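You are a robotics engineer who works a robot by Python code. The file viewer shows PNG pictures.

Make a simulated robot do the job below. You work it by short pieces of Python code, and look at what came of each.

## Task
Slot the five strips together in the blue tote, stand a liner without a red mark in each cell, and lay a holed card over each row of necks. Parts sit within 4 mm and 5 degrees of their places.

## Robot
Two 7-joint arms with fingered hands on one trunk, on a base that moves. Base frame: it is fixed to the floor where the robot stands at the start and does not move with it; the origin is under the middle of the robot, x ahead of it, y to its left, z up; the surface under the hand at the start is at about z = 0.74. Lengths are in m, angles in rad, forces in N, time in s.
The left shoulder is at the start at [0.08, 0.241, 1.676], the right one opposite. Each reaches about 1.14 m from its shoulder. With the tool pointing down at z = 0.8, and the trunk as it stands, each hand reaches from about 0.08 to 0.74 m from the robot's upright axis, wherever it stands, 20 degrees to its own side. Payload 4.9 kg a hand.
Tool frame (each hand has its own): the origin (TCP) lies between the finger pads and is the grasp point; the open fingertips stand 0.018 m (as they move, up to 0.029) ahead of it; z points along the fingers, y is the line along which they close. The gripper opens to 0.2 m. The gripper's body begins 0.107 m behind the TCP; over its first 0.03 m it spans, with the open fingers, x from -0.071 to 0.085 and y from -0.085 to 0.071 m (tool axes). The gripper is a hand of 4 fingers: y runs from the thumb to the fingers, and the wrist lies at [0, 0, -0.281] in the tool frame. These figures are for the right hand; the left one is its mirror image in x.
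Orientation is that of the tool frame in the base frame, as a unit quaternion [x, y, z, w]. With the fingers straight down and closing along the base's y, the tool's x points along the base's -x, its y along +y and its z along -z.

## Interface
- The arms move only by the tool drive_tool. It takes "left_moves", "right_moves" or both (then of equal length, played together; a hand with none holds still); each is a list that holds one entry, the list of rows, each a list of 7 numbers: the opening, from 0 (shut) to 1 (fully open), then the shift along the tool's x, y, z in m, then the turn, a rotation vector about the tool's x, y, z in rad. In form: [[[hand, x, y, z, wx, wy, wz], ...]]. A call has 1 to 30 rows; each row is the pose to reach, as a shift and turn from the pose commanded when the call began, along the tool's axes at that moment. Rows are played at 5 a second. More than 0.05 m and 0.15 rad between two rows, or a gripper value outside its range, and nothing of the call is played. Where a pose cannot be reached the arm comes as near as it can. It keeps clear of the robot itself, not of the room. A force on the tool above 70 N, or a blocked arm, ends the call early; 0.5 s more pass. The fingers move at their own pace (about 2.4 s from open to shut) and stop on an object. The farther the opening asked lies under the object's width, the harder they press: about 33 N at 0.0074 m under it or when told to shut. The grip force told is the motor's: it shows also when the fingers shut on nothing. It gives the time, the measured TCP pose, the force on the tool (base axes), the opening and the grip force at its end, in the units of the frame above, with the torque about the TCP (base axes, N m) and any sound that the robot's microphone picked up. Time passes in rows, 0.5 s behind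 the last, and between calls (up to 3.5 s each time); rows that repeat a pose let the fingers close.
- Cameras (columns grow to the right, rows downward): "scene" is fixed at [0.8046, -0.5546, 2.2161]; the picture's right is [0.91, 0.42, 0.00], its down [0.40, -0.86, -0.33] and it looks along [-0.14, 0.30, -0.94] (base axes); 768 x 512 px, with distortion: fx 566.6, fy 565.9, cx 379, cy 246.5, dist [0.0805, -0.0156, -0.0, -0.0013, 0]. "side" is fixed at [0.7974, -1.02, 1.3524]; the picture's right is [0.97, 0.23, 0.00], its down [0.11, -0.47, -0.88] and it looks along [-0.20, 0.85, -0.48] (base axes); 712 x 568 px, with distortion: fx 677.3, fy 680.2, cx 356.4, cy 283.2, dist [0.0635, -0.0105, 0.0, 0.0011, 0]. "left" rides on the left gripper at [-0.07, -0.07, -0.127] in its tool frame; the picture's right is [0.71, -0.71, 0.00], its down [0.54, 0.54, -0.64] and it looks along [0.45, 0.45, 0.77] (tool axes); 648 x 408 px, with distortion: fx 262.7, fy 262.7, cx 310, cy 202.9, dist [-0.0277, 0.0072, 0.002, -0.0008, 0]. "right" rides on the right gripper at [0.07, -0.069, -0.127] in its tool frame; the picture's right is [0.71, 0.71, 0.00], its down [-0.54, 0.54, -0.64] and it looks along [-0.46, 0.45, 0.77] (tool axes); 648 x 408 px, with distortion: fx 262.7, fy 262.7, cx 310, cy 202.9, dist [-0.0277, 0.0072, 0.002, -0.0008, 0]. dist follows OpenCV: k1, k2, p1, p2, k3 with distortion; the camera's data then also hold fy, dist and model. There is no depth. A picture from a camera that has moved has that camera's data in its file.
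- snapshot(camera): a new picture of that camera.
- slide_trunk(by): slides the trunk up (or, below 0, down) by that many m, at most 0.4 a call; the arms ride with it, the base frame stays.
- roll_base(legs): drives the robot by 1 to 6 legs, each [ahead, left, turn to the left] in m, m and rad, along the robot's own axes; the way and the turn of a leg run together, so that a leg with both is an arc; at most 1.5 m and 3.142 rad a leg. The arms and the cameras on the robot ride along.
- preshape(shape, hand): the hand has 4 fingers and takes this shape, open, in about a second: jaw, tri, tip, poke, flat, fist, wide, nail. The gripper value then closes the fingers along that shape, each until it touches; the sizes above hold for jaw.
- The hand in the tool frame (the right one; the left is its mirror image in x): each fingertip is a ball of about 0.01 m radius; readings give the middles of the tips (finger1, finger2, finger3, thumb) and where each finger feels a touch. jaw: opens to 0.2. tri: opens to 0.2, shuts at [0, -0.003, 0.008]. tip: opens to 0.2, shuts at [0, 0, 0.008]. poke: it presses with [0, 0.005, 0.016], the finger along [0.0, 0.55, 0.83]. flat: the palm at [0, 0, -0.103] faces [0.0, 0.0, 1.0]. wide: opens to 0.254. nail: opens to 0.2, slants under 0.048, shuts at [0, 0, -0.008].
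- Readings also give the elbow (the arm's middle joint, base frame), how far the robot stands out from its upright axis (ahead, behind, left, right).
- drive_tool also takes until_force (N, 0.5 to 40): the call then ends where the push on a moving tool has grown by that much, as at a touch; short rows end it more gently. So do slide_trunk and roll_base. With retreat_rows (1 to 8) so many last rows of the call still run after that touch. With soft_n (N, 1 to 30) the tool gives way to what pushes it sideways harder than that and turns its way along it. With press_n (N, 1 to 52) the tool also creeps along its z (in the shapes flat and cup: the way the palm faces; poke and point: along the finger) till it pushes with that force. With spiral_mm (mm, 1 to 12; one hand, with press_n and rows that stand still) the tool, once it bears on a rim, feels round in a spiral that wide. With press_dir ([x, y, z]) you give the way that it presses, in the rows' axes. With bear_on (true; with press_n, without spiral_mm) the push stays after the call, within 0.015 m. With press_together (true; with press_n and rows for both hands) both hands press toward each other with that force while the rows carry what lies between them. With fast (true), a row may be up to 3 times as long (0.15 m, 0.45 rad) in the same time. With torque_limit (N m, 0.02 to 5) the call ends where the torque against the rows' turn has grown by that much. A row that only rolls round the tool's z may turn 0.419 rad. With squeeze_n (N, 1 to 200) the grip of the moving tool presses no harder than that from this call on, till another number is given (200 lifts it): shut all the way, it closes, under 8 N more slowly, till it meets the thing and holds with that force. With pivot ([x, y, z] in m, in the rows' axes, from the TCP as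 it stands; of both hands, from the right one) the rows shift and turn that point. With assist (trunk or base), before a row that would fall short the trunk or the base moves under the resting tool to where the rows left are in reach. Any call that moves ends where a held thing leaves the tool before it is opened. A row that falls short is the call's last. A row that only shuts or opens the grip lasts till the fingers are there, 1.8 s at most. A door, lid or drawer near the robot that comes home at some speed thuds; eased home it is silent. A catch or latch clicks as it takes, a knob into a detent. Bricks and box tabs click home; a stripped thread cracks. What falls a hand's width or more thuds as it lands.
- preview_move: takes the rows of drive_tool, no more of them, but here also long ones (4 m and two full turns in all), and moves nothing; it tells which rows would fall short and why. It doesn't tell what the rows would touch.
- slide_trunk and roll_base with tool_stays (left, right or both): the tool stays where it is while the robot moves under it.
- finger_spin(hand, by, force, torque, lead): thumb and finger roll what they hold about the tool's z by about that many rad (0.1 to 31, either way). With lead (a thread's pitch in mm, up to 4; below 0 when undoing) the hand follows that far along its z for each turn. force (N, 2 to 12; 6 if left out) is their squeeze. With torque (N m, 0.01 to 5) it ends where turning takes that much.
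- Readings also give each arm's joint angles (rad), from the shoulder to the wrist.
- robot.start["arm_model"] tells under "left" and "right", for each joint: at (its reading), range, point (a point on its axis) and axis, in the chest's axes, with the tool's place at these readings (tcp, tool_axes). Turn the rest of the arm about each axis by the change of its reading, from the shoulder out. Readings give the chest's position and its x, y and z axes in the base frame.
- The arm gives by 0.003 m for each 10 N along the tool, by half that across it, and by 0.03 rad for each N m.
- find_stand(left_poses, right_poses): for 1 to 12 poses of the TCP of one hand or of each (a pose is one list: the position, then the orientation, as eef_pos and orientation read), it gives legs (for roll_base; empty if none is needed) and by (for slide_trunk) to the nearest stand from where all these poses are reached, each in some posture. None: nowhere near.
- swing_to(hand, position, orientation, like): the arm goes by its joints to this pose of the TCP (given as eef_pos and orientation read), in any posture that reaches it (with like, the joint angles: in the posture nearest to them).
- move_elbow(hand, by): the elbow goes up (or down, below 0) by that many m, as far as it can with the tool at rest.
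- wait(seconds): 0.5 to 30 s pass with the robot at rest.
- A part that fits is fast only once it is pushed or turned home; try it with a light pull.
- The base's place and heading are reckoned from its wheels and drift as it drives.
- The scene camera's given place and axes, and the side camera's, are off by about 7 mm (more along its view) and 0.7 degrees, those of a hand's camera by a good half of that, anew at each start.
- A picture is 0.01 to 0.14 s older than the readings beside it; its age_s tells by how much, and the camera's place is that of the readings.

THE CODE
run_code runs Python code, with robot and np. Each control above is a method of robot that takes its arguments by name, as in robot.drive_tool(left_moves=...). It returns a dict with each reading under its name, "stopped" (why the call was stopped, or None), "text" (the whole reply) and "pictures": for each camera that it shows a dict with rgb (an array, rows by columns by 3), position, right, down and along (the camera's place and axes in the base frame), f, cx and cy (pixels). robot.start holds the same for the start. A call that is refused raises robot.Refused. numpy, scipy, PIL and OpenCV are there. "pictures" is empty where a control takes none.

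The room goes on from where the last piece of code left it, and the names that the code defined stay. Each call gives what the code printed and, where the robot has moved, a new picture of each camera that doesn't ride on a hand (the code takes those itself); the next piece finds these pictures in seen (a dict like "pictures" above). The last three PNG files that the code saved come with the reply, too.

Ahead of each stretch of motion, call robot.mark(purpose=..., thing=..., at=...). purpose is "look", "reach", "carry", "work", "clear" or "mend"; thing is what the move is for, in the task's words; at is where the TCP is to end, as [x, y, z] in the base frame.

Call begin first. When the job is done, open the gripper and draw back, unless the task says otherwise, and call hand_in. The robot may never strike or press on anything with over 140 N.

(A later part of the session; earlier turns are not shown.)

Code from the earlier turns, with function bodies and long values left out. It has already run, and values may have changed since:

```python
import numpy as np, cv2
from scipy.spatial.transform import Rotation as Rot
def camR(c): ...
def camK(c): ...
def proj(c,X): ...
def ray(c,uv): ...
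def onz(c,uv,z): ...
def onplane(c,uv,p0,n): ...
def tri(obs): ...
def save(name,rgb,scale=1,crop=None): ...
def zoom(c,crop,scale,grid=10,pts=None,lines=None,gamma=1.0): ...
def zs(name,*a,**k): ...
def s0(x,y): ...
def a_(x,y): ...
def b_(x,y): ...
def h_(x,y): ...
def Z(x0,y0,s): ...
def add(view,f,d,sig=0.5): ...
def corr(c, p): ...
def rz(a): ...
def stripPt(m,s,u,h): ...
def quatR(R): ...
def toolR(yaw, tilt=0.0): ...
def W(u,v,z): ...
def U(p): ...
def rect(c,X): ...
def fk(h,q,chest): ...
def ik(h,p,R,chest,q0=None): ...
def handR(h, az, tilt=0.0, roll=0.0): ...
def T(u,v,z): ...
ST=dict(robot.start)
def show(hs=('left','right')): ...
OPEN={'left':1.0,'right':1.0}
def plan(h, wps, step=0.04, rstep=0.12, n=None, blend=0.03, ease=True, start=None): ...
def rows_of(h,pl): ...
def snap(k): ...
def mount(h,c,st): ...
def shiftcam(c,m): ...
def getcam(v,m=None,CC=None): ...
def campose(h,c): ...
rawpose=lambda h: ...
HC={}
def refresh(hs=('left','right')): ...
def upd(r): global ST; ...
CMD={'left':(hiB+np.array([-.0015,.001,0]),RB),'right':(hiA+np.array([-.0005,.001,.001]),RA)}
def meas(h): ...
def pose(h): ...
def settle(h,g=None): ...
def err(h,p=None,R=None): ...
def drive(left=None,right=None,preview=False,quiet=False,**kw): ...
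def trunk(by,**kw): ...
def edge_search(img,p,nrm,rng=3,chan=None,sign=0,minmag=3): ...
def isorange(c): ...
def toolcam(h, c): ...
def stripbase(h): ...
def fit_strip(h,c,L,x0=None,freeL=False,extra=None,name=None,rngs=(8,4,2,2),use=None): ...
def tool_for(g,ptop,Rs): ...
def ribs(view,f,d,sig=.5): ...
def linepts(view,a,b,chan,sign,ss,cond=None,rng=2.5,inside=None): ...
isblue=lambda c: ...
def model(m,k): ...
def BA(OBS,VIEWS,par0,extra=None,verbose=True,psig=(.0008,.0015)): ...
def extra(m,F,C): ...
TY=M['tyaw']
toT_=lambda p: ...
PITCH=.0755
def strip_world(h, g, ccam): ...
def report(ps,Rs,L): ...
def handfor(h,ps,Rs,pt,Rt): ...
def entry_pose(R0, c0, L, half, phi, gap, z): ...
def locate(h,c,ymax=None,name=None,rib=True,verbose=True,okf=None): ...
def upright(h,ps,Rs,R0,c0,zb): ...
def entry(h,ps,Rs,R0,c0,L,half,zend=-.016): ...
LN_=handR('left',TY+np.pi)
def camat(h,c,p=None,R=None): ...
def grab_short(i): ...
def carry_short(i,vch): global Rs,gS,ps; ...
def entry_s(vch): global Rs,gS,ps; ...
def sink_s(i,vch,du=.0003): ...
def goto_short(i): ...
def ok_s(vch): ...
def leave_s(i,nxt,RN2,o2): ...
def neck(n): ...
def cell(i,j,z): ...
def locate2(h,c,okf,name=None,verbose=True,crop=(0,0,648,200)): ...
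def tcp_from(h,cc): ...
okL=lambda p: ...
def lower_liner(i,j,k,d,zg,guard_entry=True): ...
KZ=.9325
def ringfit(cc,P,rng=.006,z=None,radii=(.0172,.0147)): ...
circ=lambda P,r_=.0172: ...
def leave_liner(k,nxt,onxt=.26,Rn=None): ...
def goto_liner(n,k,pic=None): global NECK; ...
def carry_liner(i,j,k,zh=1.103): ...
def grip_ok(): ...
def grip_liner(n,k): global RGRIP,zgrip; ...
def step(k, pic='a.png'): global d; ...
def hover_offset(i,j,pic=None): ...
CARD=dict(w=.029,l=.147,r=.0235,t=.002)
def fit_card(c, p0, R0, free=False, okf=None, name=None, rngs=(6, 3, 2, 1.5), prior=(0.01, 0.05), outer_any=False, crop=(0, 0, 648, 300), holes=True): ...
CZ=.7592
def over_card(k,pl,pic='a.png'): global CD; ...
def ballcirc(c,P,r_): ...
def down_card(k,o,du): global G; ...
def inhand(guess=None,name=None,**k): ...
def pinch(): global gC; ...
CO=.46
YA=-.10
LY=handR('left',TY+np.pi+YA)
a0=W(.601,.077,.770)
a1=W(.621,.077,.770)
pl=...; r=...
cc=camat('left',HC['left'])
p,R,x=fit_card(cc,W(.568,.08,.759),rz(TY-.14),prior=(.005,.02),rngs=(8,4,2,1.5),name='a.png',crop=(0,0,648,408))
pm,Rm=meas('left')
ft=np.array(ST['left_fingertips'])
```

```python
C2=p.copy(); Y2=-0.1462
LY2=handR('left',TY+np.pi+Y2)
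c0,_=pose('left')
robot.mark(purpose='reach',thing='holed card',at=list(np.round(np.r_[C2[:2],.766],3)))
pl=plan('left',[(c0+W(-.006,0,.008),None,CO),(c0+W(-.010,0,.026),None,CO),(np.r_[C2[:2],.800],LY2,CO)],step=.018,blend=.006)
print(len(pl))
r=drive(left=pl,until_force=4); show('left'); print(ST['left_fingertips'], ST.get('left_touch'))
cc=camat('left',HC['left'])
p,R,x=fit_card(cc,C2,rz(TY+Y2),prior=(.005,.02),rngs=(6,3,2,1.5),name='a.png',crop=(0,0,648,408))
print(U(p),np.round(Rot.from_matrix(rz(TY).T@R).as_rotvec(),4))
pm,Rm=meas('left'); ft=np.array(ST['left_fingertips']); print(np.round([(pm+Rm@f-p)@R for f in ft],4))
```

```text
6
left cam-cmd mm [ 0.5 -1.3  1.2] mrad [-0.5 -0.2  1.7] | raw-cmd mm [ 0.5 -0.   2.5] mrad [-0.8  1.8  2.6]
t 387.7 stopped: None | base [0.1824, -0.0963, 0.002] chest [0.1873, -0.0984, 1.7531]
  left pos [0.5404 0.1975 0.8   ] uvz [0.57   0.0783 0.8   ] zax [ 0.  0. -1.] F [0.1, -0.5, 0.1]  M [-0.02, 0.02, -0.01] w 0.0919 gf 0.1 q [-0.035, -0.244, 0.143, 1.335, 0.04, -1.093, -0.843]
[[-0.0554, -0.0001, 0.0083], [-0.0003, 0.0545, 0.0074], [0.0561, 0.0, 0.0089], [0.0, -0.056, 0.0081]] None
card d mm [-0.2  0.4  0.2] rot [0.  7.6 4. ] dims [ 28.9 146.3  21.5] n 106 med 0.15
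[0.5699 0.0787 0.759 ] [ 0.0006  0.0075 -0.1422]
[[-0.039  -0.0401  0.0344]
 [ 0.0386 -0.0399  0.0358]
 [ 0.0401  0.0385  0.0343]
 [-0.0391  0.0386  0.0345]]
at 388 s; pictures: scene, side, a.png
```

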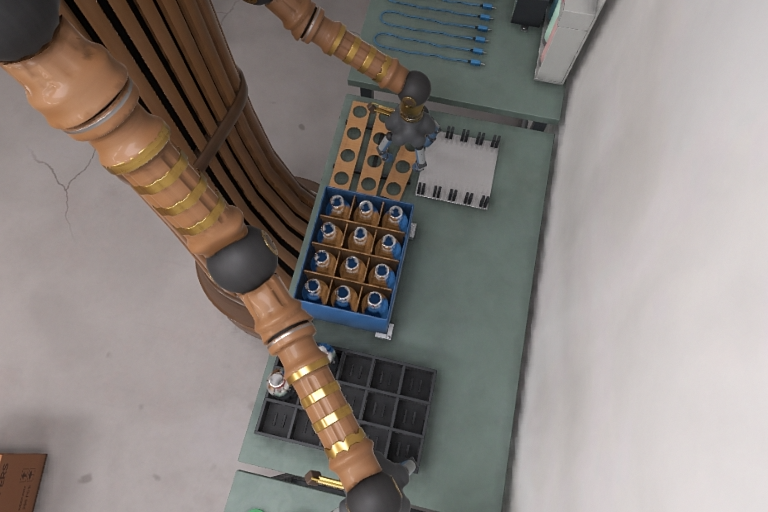

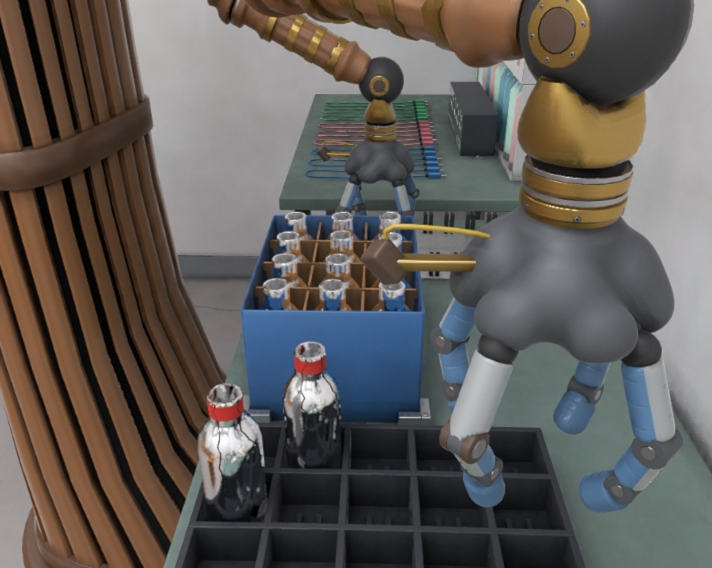

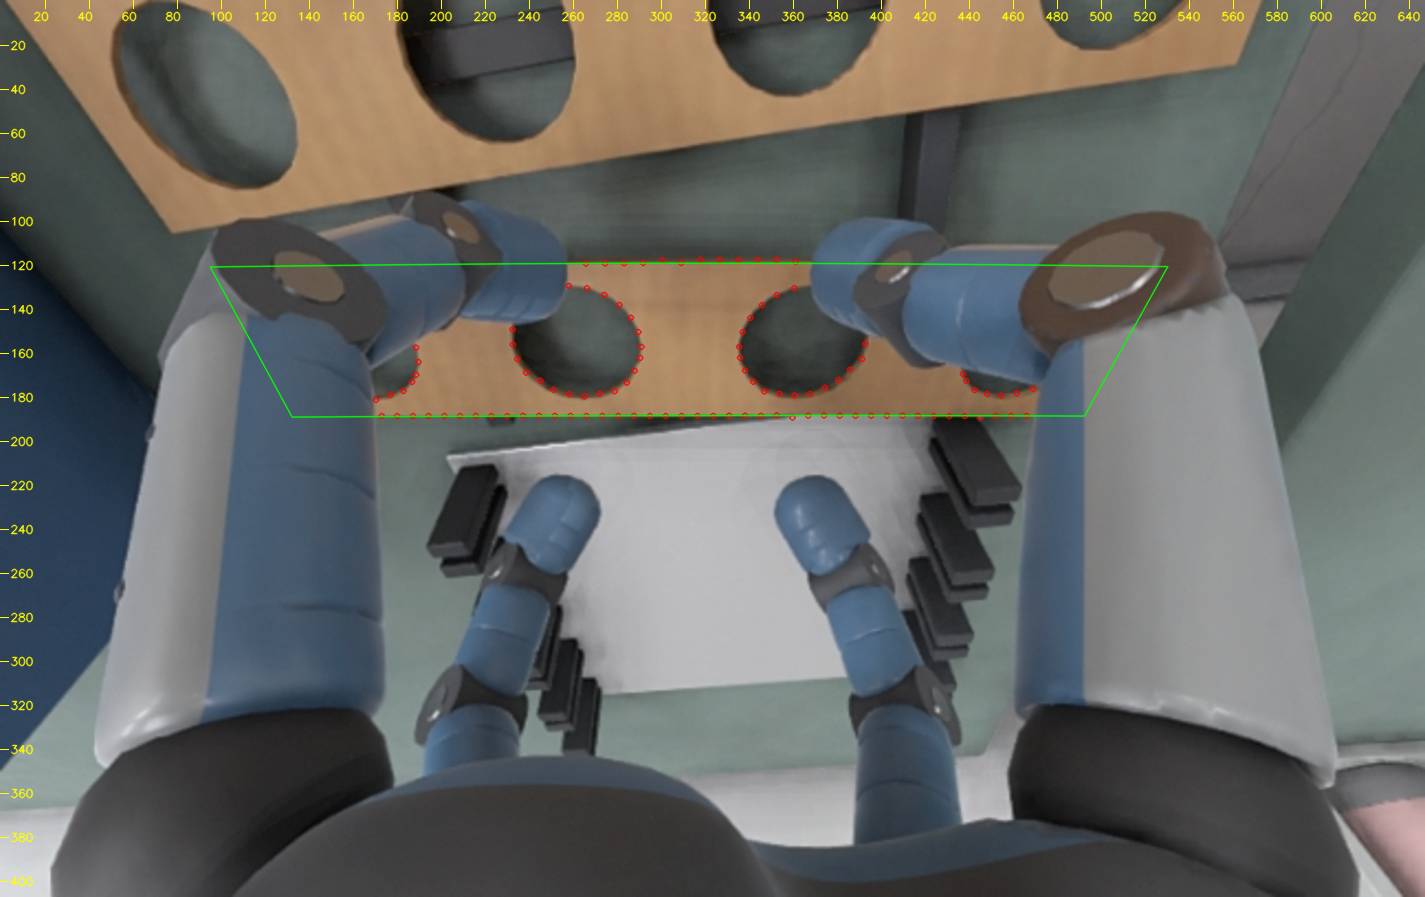

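```python
pm,Rm=meas('left'); c,Rc=CMD['left']
G=c+(p-pm)+[0,0,.0065]
Rg=handR('left',TY+np.pi-0.143)
print(U(G))
pl=[(np.r_[G[:2],G[2]+z],Rg,.47) for z in(.026,.019,.012,.006,.002,0)]
r=drive(left=pl,until_force=3); show('left'); print(ST['left_fingertips'], ST.get('left_touch'))
cc=camat('left',HC['left'])
p,R,x=fit_card(cc,C2,rz(TY+Y2),prior=(.005,.02),rngs=(6,3,2,1.5),name='a.png',crop=(0,0,648,408))
print(U(p),np.round(Rot.from_matrix(rz(TY).T@R).as_rotvec(),4))
pm,Rm=meas('left'); ft=np.array(ST['left_fingertips']); print(np.round([(pm+Rm@f-p)@R for f in ft],4))
```

```text
[0.5696 0.0795 0.7636]
left cam-cmd mm [ 0.3 -2.1 -0. ] mrad [-0.5  2.5 -2.9] | raw-cmd mm [-0.7  0.3  1.6] mrad [-3.5  2.8 -0.6]
t 389.6 stopped: None | base [0.1824, -0.0963, 0.002] chest [0.1878, -0.0984, 1.7531]
  left pos [0.5397 0.1986 0.7636] uvz [0.5696 0.0795 0.7636] zax [ 0.  0. -1.] F [-0.3, -0.2, -0.1]  M [0.01, -0.03, 0.04] w 0.0936 gf 0.0 q [-0.033, -0.187, 0.157, 1.175, 0.037, -0.99, -0.86]
[[-0.0554, -0.0001, 0.0083], [-0.0001, 0.0561, 0.008], [0.0561, 0.0, 0.0089], [-0.0006, -0.0571, 0.008]] None
card d mm [-0.6 -0.3  0.2] rot [ 1.4 -2.5  3.2] dims [ 28.9 146.3  21.3] n 113 med 0.13
[0.5694 0.0781 0.7589] [ 0.0013 -0.0026 -0.143 ]
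[[-0.0397 -0.0385 -0.0025]
 [ 0.0392 -0.0393 -0.0026]
 [ 0.0394  0.0401 -0.0038]
 [-0.0411  0.0406 -0.0024]]
at 390 s; pictures: scene, side, a.png
```

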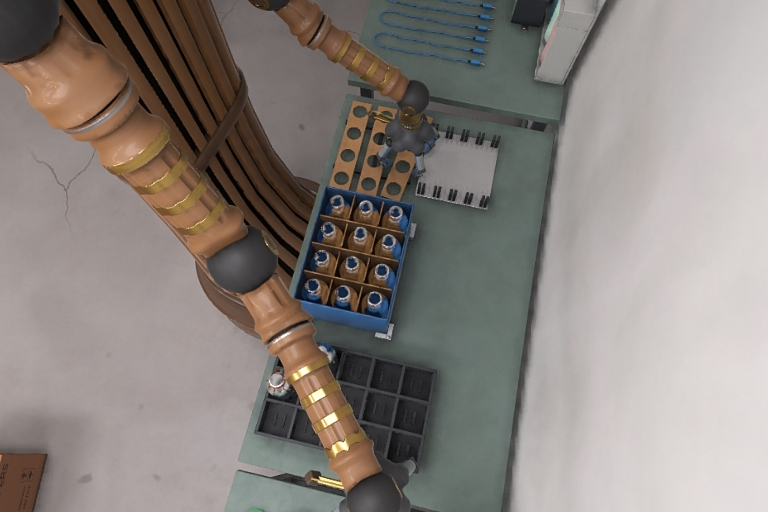

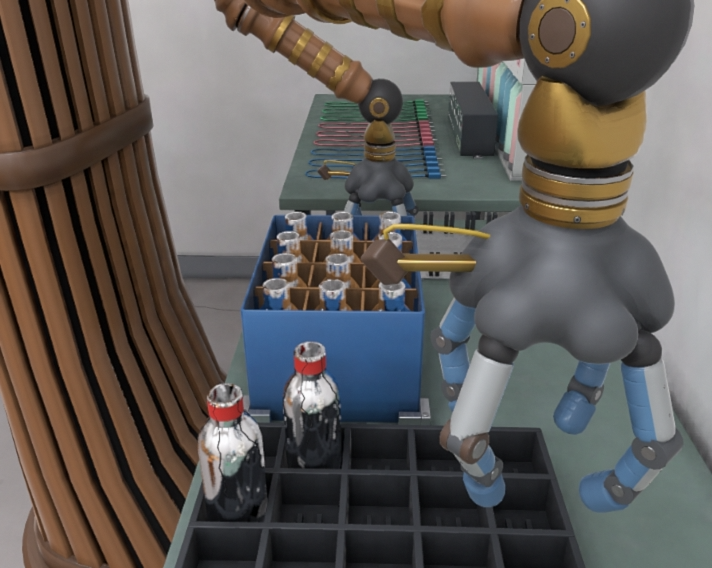

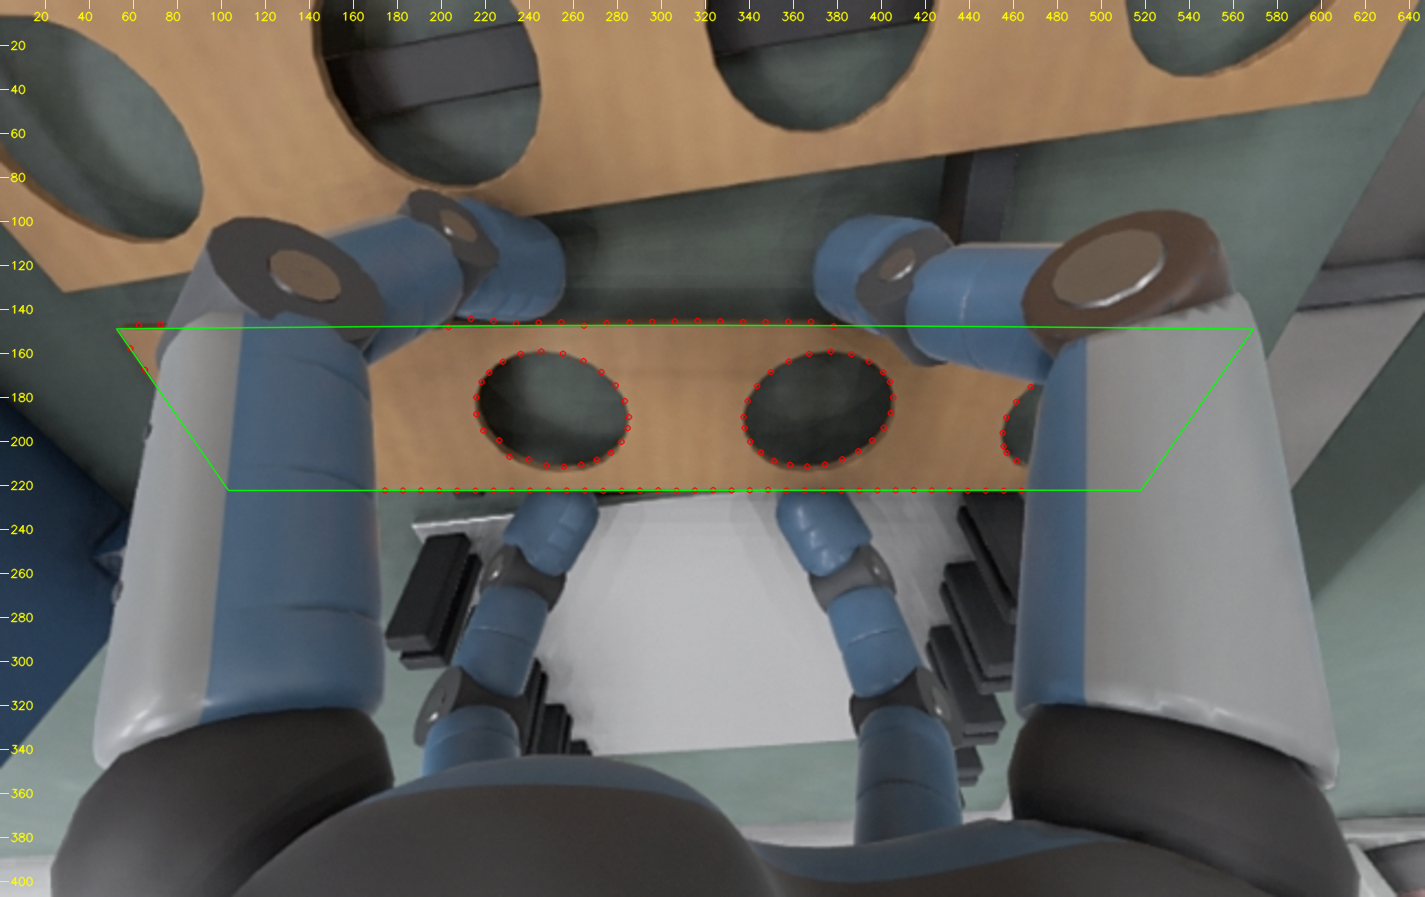

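```python
c,Rc=CMD['left']
r=drive(left=[(c,Rc,.36)]*4,squeeze_n=8); show('left'); print(ST['left_fingertips'], ST.get('left_touch'))
CB=stripbase('left')
pi_,Ri_=inhand(guess=(np.array([0,0,.0055]),CB),name='a.png',prior=(.005,.03))
```

```text
left cam-cmd mm [ 0.1 -2.1  0.1] mrad [-0.5  2.6 -2.8] | raw-cmd mm [-0.9  0.4  1.8] mrad [-3.5  2.8 -0.6]
t 391.3 stopped: None | base [0.1824, -0.0963, 0.002] chest [0.1878, -0.0983, 1.7531]
  left pos [0.5397 0.1986 0.7636] uvz [0.5696 0.0795 0.7636] zax [ 0.  0. -1.] F [0.1, -0.1, -0.1] [-0.09, -0.02, 0.14] M [-0.02, 0.0, 0.02] w 0.0822 gf 7.7 q [-0.033, -0.187, 0.157, 1.176, 0.037, -0.99, -0.86]
   left_touch [[-0.0437, 0.0048, 0.0064], [-0.002, 0.0442, 0.007], [0.0457, -0.0036, 0.0068], [0.0047, -0.0445, 0.0078]]
[[-0.0493, -0.0013, 0.0073], [0.0012, 0.0467, 0.007], [0.0479, 0.0001, 0.0066], [-0.0005, -0.0482, 0.0067]] [[-0.0437, 0.0048, 0.0064], [-0.002, 0.0442, 0.007], [0.0457, -0.0036, 0.0068], [0.0047, -0.0445, 0.0078]]
card d mm [0.6 0.5 1.4] rot [-9.4 -6.2  4.2] dims [ 28.9 146.3  21.3] n 95 med 0.2
  in hand: centre (along,across,z) mm [0.8 0.1 4.1] rot (pitch,roll,yaw) mrad [-9.4 -6.2  4.2]
at 391 s; pictures: scene, side, a.png
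```

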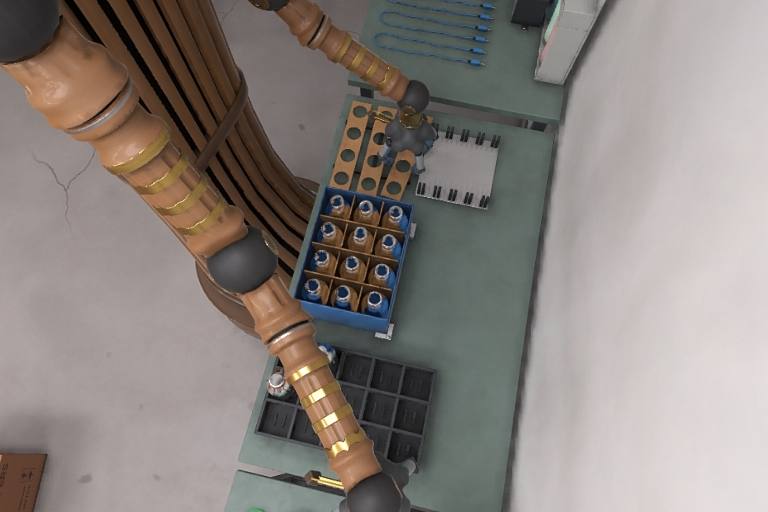

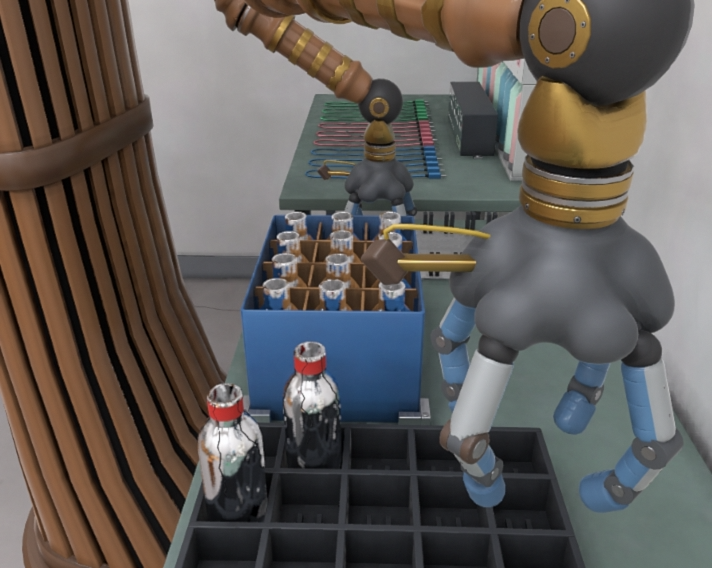

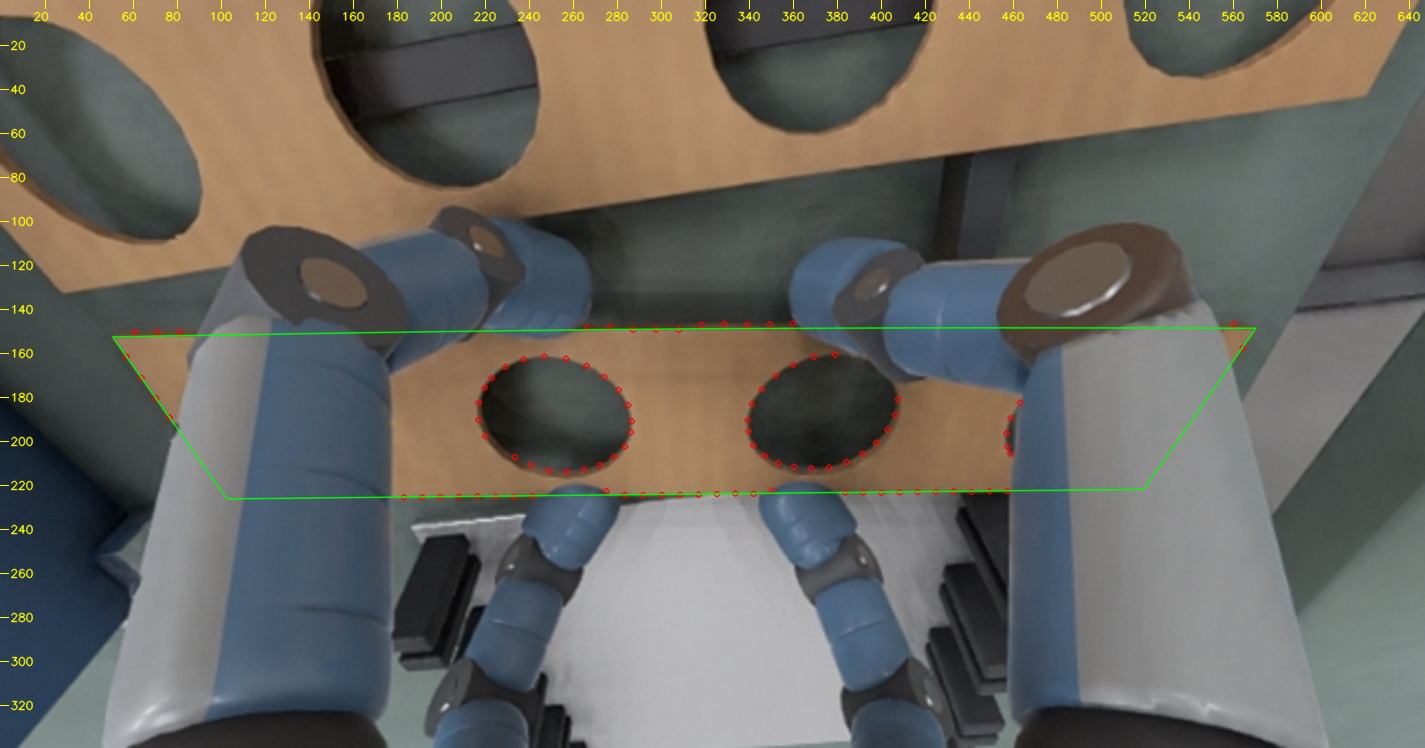

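```python
c,Rc=CMD['left']
Hh=T(PITCH,0,.972)
robot.mark(purpose='carry',thing='holed card',at=list(np.round(T(PITCH,0,.932),3)))
pl1=[(c+[0,0,z],Rc,.36) for z in(.004,.012,.028)]
pl=pl1+plan('left',[(np.r_[c[:2],.90],Rc,.36),(np.r_[(c+W(.002,-.03,0))[:2],.985],handR('left',TY+np.pi-.09),.36),(T(PITCH,.07,.99),LN_,.36),(Hh,LN_,.36)],step=.04,blend=.03,start=pl1[-1][:2])
print(len(pl)); print(np.round([U(q[0]) for q in pl],3))
print(drive(left=pl,preview=True))
```

```text
19
[[ 0.57   0.079  0.768]
 [ 0.57   0.079  0.776]
 [ 0.57   0.079  0.792]
 [ 0.57   0.079  0.809]
 [ 0.57   0.079  0.841]
 [ 0.57   0.079  0.878]
 [ 0.57   0.074  0.915]
 [ 0.571  0.062  0.951]
 [ 0.572  0.043  0.978]
 [ 0.574  0.011  0.986]
 [ 0.576 -0.027  0.986]
 [ 0.578 -0.065  0.987]
 [ 0.58  -0.102  0.988]
 [ 0.582 -0.14   0.988]
 [ 0.584 -0.178  0.989]
 [ 0.586 -0.215  0.989]
 [ 0.586 -0.252  0.982]
 [ 0.586 -0.28   0.975]
 [ 0.586 -0.292  0.972]]
every row is in reach
left fingertips at the last pose, as now bent (base frame): [[0.608, -0.201, 0.966], [0.675, -0.185, 0.966], [0.661, -0.12, 0.966], [0.594, -0.134, 0.966]]
at 391 s; pictures: scene, side
```

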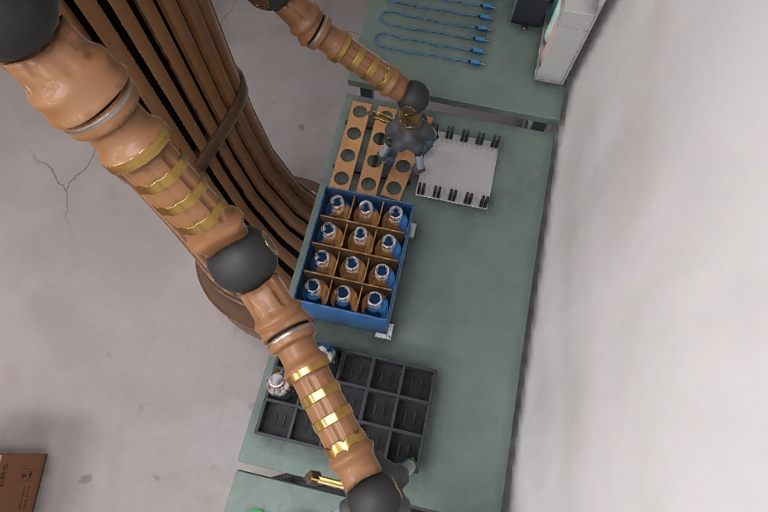

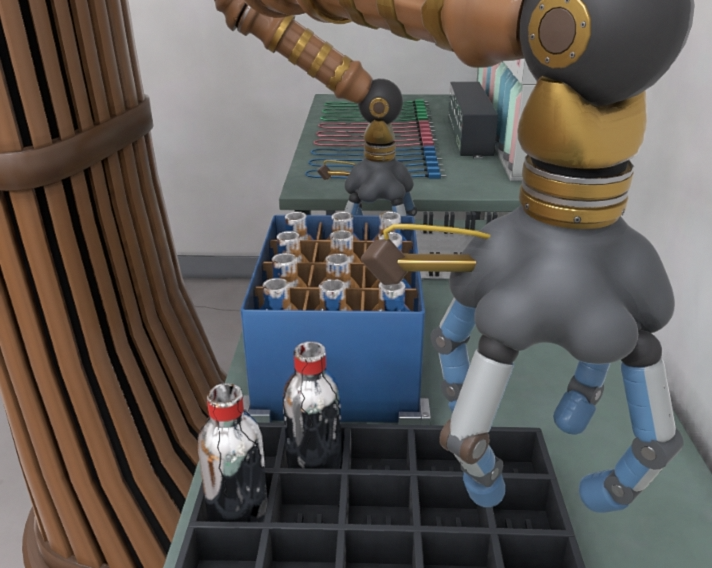

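```python
r=drive(left=pl); show('left'); print(ST['left_fingertips'], ST.get('left_touch'))
pi_,Ri_=inhand(guess=(pi_,Ri_),name='a.png',prior=(.005,.03))
zs('b.png',HC['left'],(0,0,648,408),2.2,grid=20)
```

```text
left cam-cmd mm [ 0.9 -0.4  1. ] mrad [ 0.6 -0.7  2.2] | raw-cmd mm [-0.2  1.5  0.1] mrad [-1.   1.8 -0.5]
t 395.6 stopped: None | base [0.1824, -0.0963, 0.002] chest [0.1874, -0.0991, 1.7546]
  left pos [ 0.6352 -0.1612  0.972 ] uvz [ 0.5865 -0.2923  0.972 ] zax [ 0.  0. -1.] F [0.0, -0.3, -0.1]  M [0.01, -0.06, 0.03] w 0.0829 gf 7.8 q [-0.267, 0.061, -0.452, 1.482, 0.026, -1.536, 0.143]
   left_touch [[-0.0444, 0.0042, 0.0078], [-0.0023, 0.0451, 0.0068], [0.0442, -0.0032, 0.0075], [0.0056, -0.0453, 0.0069]]
[[-0.0493, -0.0013, 0.0073], [0.0012, 0.0467, 0.007], [0.0479, 0.0001, 0.0066], [-0.0005, -0.0482, 0.0067]] [[-0.0444, 0.0042, 0.0078], [-0.0023, 0.0451, 0.0068], [0.0442, -0.0032, 0.0075], [0.0056, -0.0453, 0.0069]]
card d mm [-0.3 -0.1 -0.1] rot [ 4.5  4.8 -0.5] dims [ 28.9 146.3  21.2] n 91 med 0.18
  in hand: centre (along,across,z) mm [ 0.5 -0.1  4.2] rot (pitch,roll,yaw) mrad [-4.9 -1.4  3.6]
at 396 s; pictures: scene, side, a.png, b.png
```

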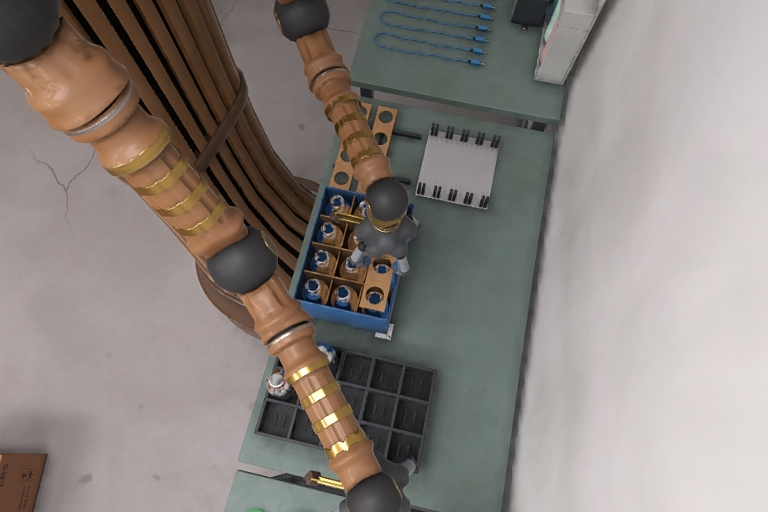

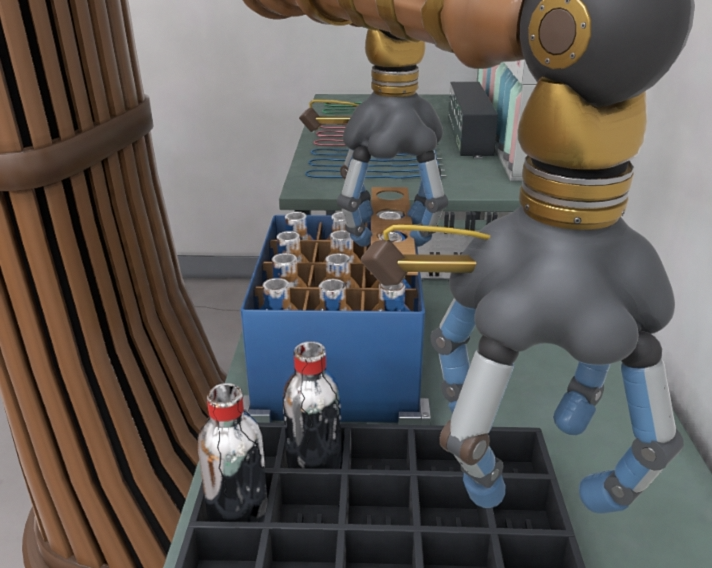

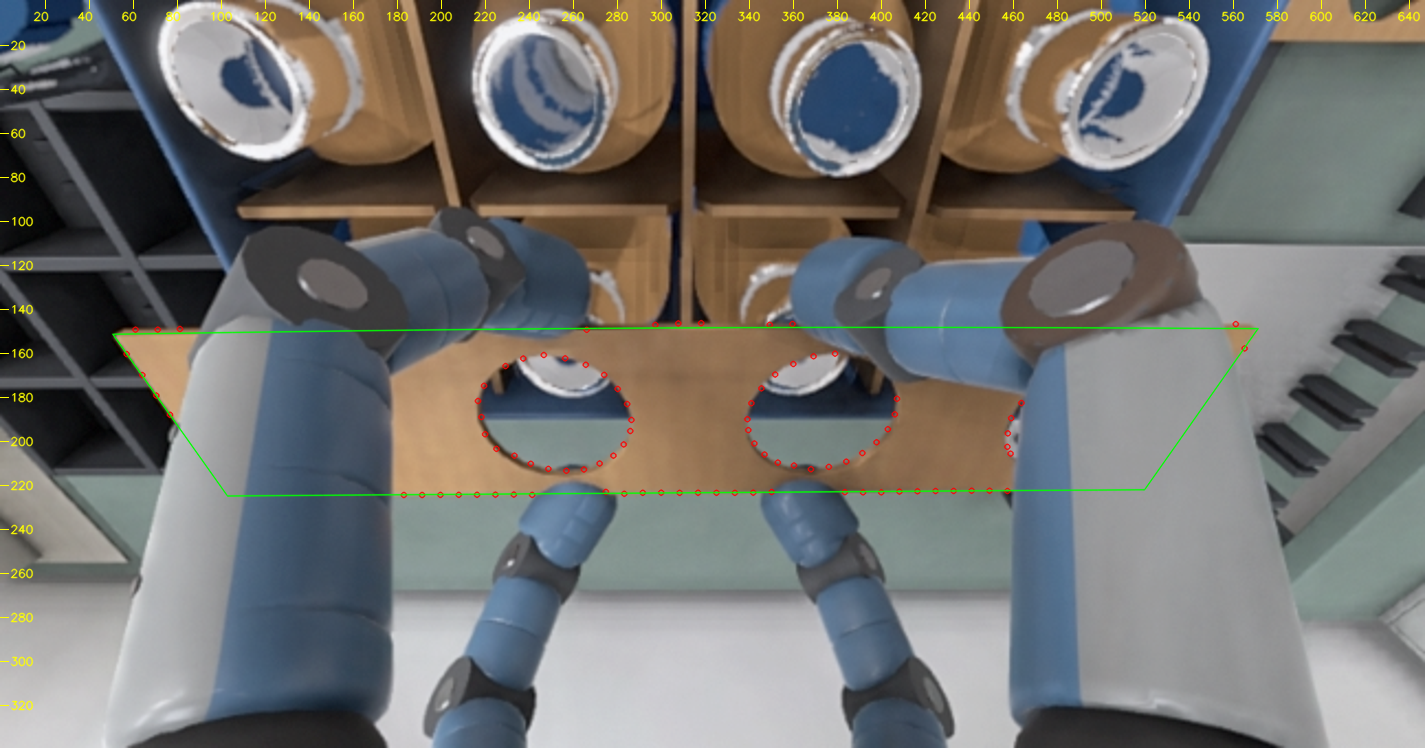

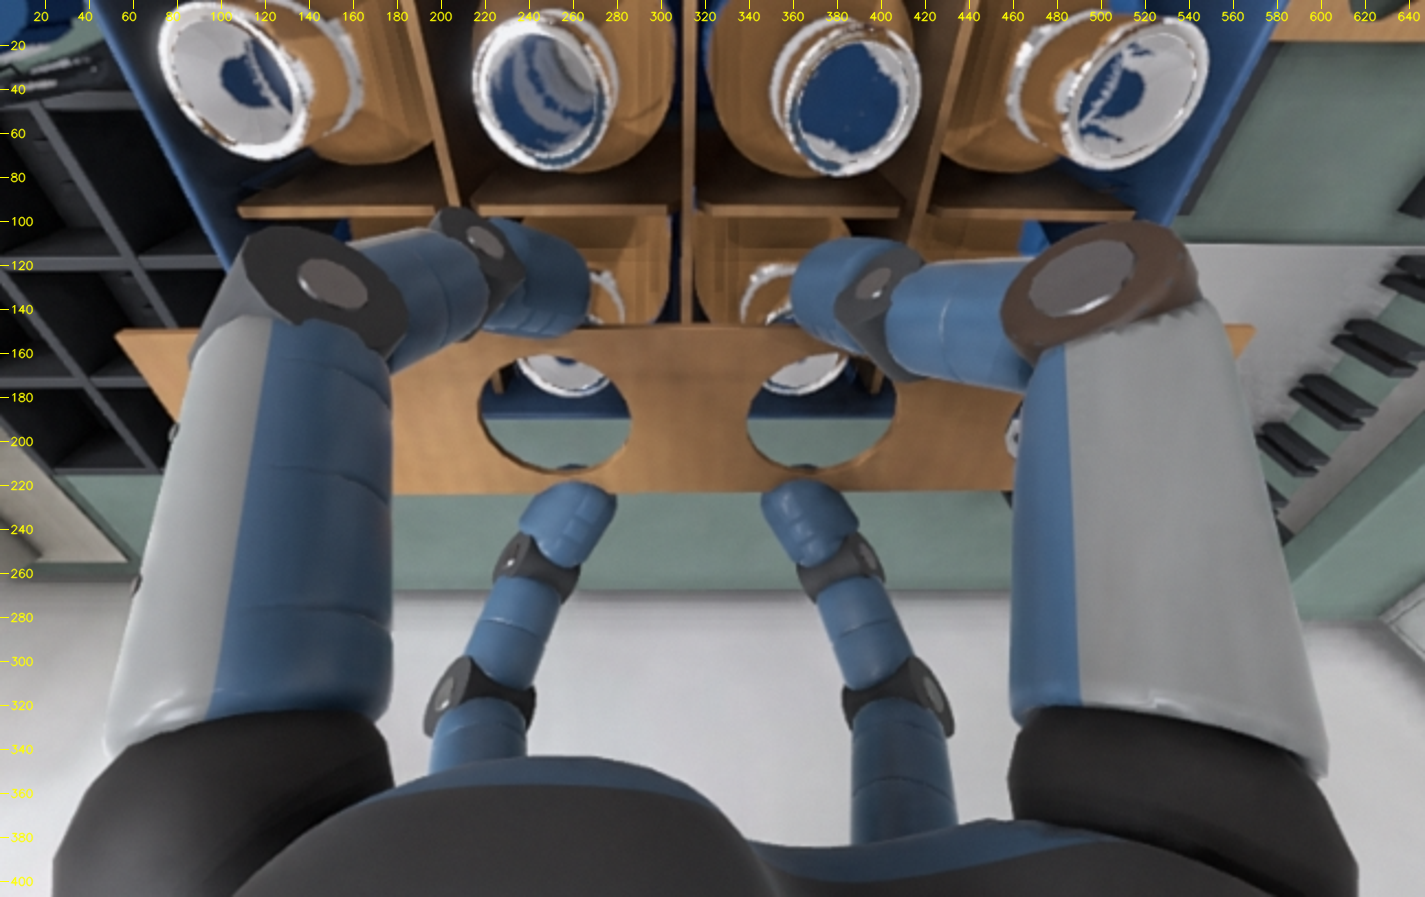

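```python
def okL(p):
    x,y=p
    if y<92: return True
    if y<104 and not (185<x<240): return True
    if 300<x<325 and y<143: return True
    if (225<x<280 or 345<x<400) and 184<y<200: return True
    if y<120 and (x<105 or x>545): return True
    return False
def card_vs_tote(i,okf=okL,name='a.png',necks=()):
    global pi_,Ri_
    cc=locate2('left',HC['left'],okf,name=name,crop=(0,0,648,240))
    pt,Rt_=tcp_from('left',cc)
    pc=pt+Rt_@pi_; Rc_=Rt_@Ri_
    rv=Rot.from_matrix(rz(TY).T@Rc_).as_rotvec()
    print('tcp (tote)',np.round(toT_(pt),4),'cmd',np.round(toT_(CMD['left'][0]),4))
    print('card (tote) off mm',np.round((toT_(pc)-[(i-1)*PITCH,0,0])*1e3,1),'rot mrad',np.round(rv*1e3,1))
    for (a,b) in necks:
        q,s=ringfit(cc,cell(a,b,KZ)); print('  neck',a,b,np.round((toT_(q)-toT_(cell(a,b,KZ)))[:2]*1e3,1),round(s,2))
    return cc,pc,Rc_
cc,pc,Rc_=card_vs_tote(2,necks=[(1,0),(1,1),(1,2),(1,3)])
zs('b.png',HC['left'],(0,0,648,240),2.2,grid=20,lines=[proj(cc,circ(cell(i,j,KZ),.0172)) for i in(1,2) for j in range(4)])
```

```text
locate2 [-1.  -0.6 -0.5  0.8  0.9 -0.7] rim 19 strip 73 med 0.34
tcp (tote) [ 0.0751 -0.0005  0.9725] cmd [0.0755 0.     0.972 ]
card (tote) off mm [ -0.1  -0.1 968.3] rot mrad [-4.6 -0.5  6. ]
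  neck 1 0 [-1.5  0.6] 1.8
  neck 1 1 [1.2 0.6] 1.55
  neck 1 2 [3.  2.7] 1.5
  neck 1 3 [-0.  -1.5] 1.84
at 396 s; pictures: a.png, b.png
```

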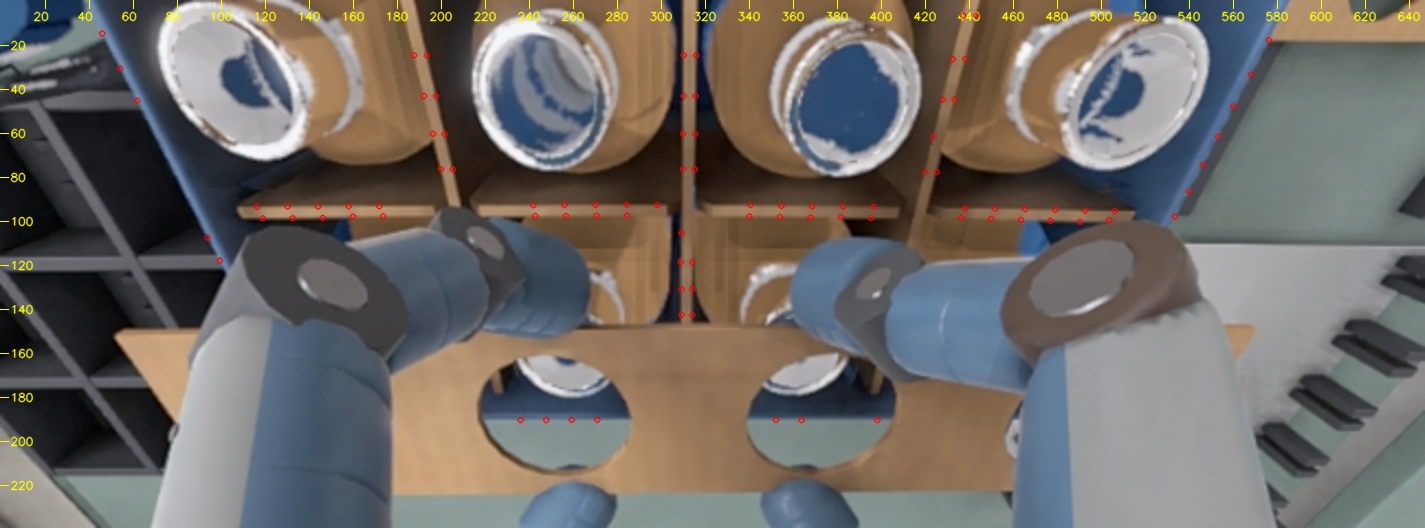

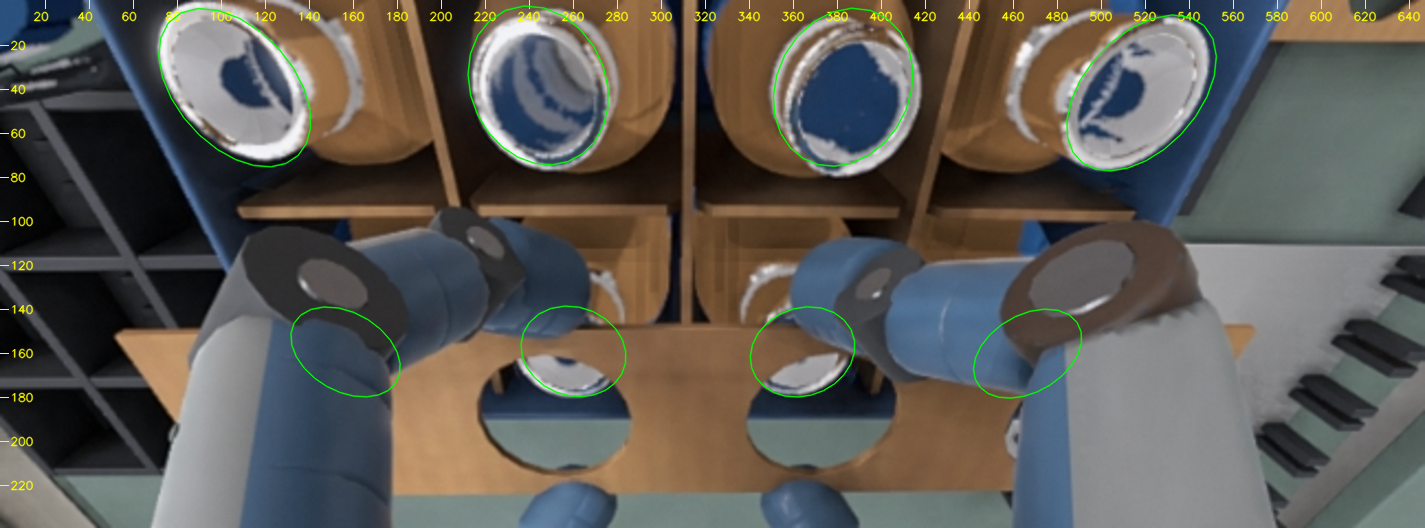

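```python
from PIL import Image
def ortho(cc,P,z,half=.03,st=.0001):
    n=int(half/st); g=np.arange(-n,n+1)*st; P=np.array(P,float); P[2]=z
    A,B=np.meshgrid(g,g,indexing='ij'); X=P+A[...,None]*rz(TY)[:,0]+B[...,None]*rz(TY)[:,1]
    uv=proj(cc,X.reshape(-1,3)).reshape(X.shape[:2]+(2,)).astype(np.float32)
    a=cv2.remap(cc['rgb'],uv[...,0],uv[...,1],cv2.INTER_CUBIC)
    return np.ascontiguousarray(a),n
ims=[]
for j in range(4):
    a,n=ortho(cc,cell(1,j,KZ),KZ,half=.026)
    cv2.circle(a,(n,n),172,(0,255,0),1); cv2.circle(a,(n,n),3,(0,255,0),-1)
    for k in range(-250,251,10):
        cv2.line(a,(n+k,n-3-(4 if k%50==0 else 0)),(n+k,n+3),(255,0,0),1); cv2.line(a,(n-3-(4 if k%50==0 else 0),n+k),(n+3,n+k),(255,0,0),1)
    ims.append(a)
Image.fromarray(np.vstack([np.hstack(ims[:2]),np.hstack(ims[2:])])).save('a.png')
```

```text
at 396 s; pictures: a.png
```

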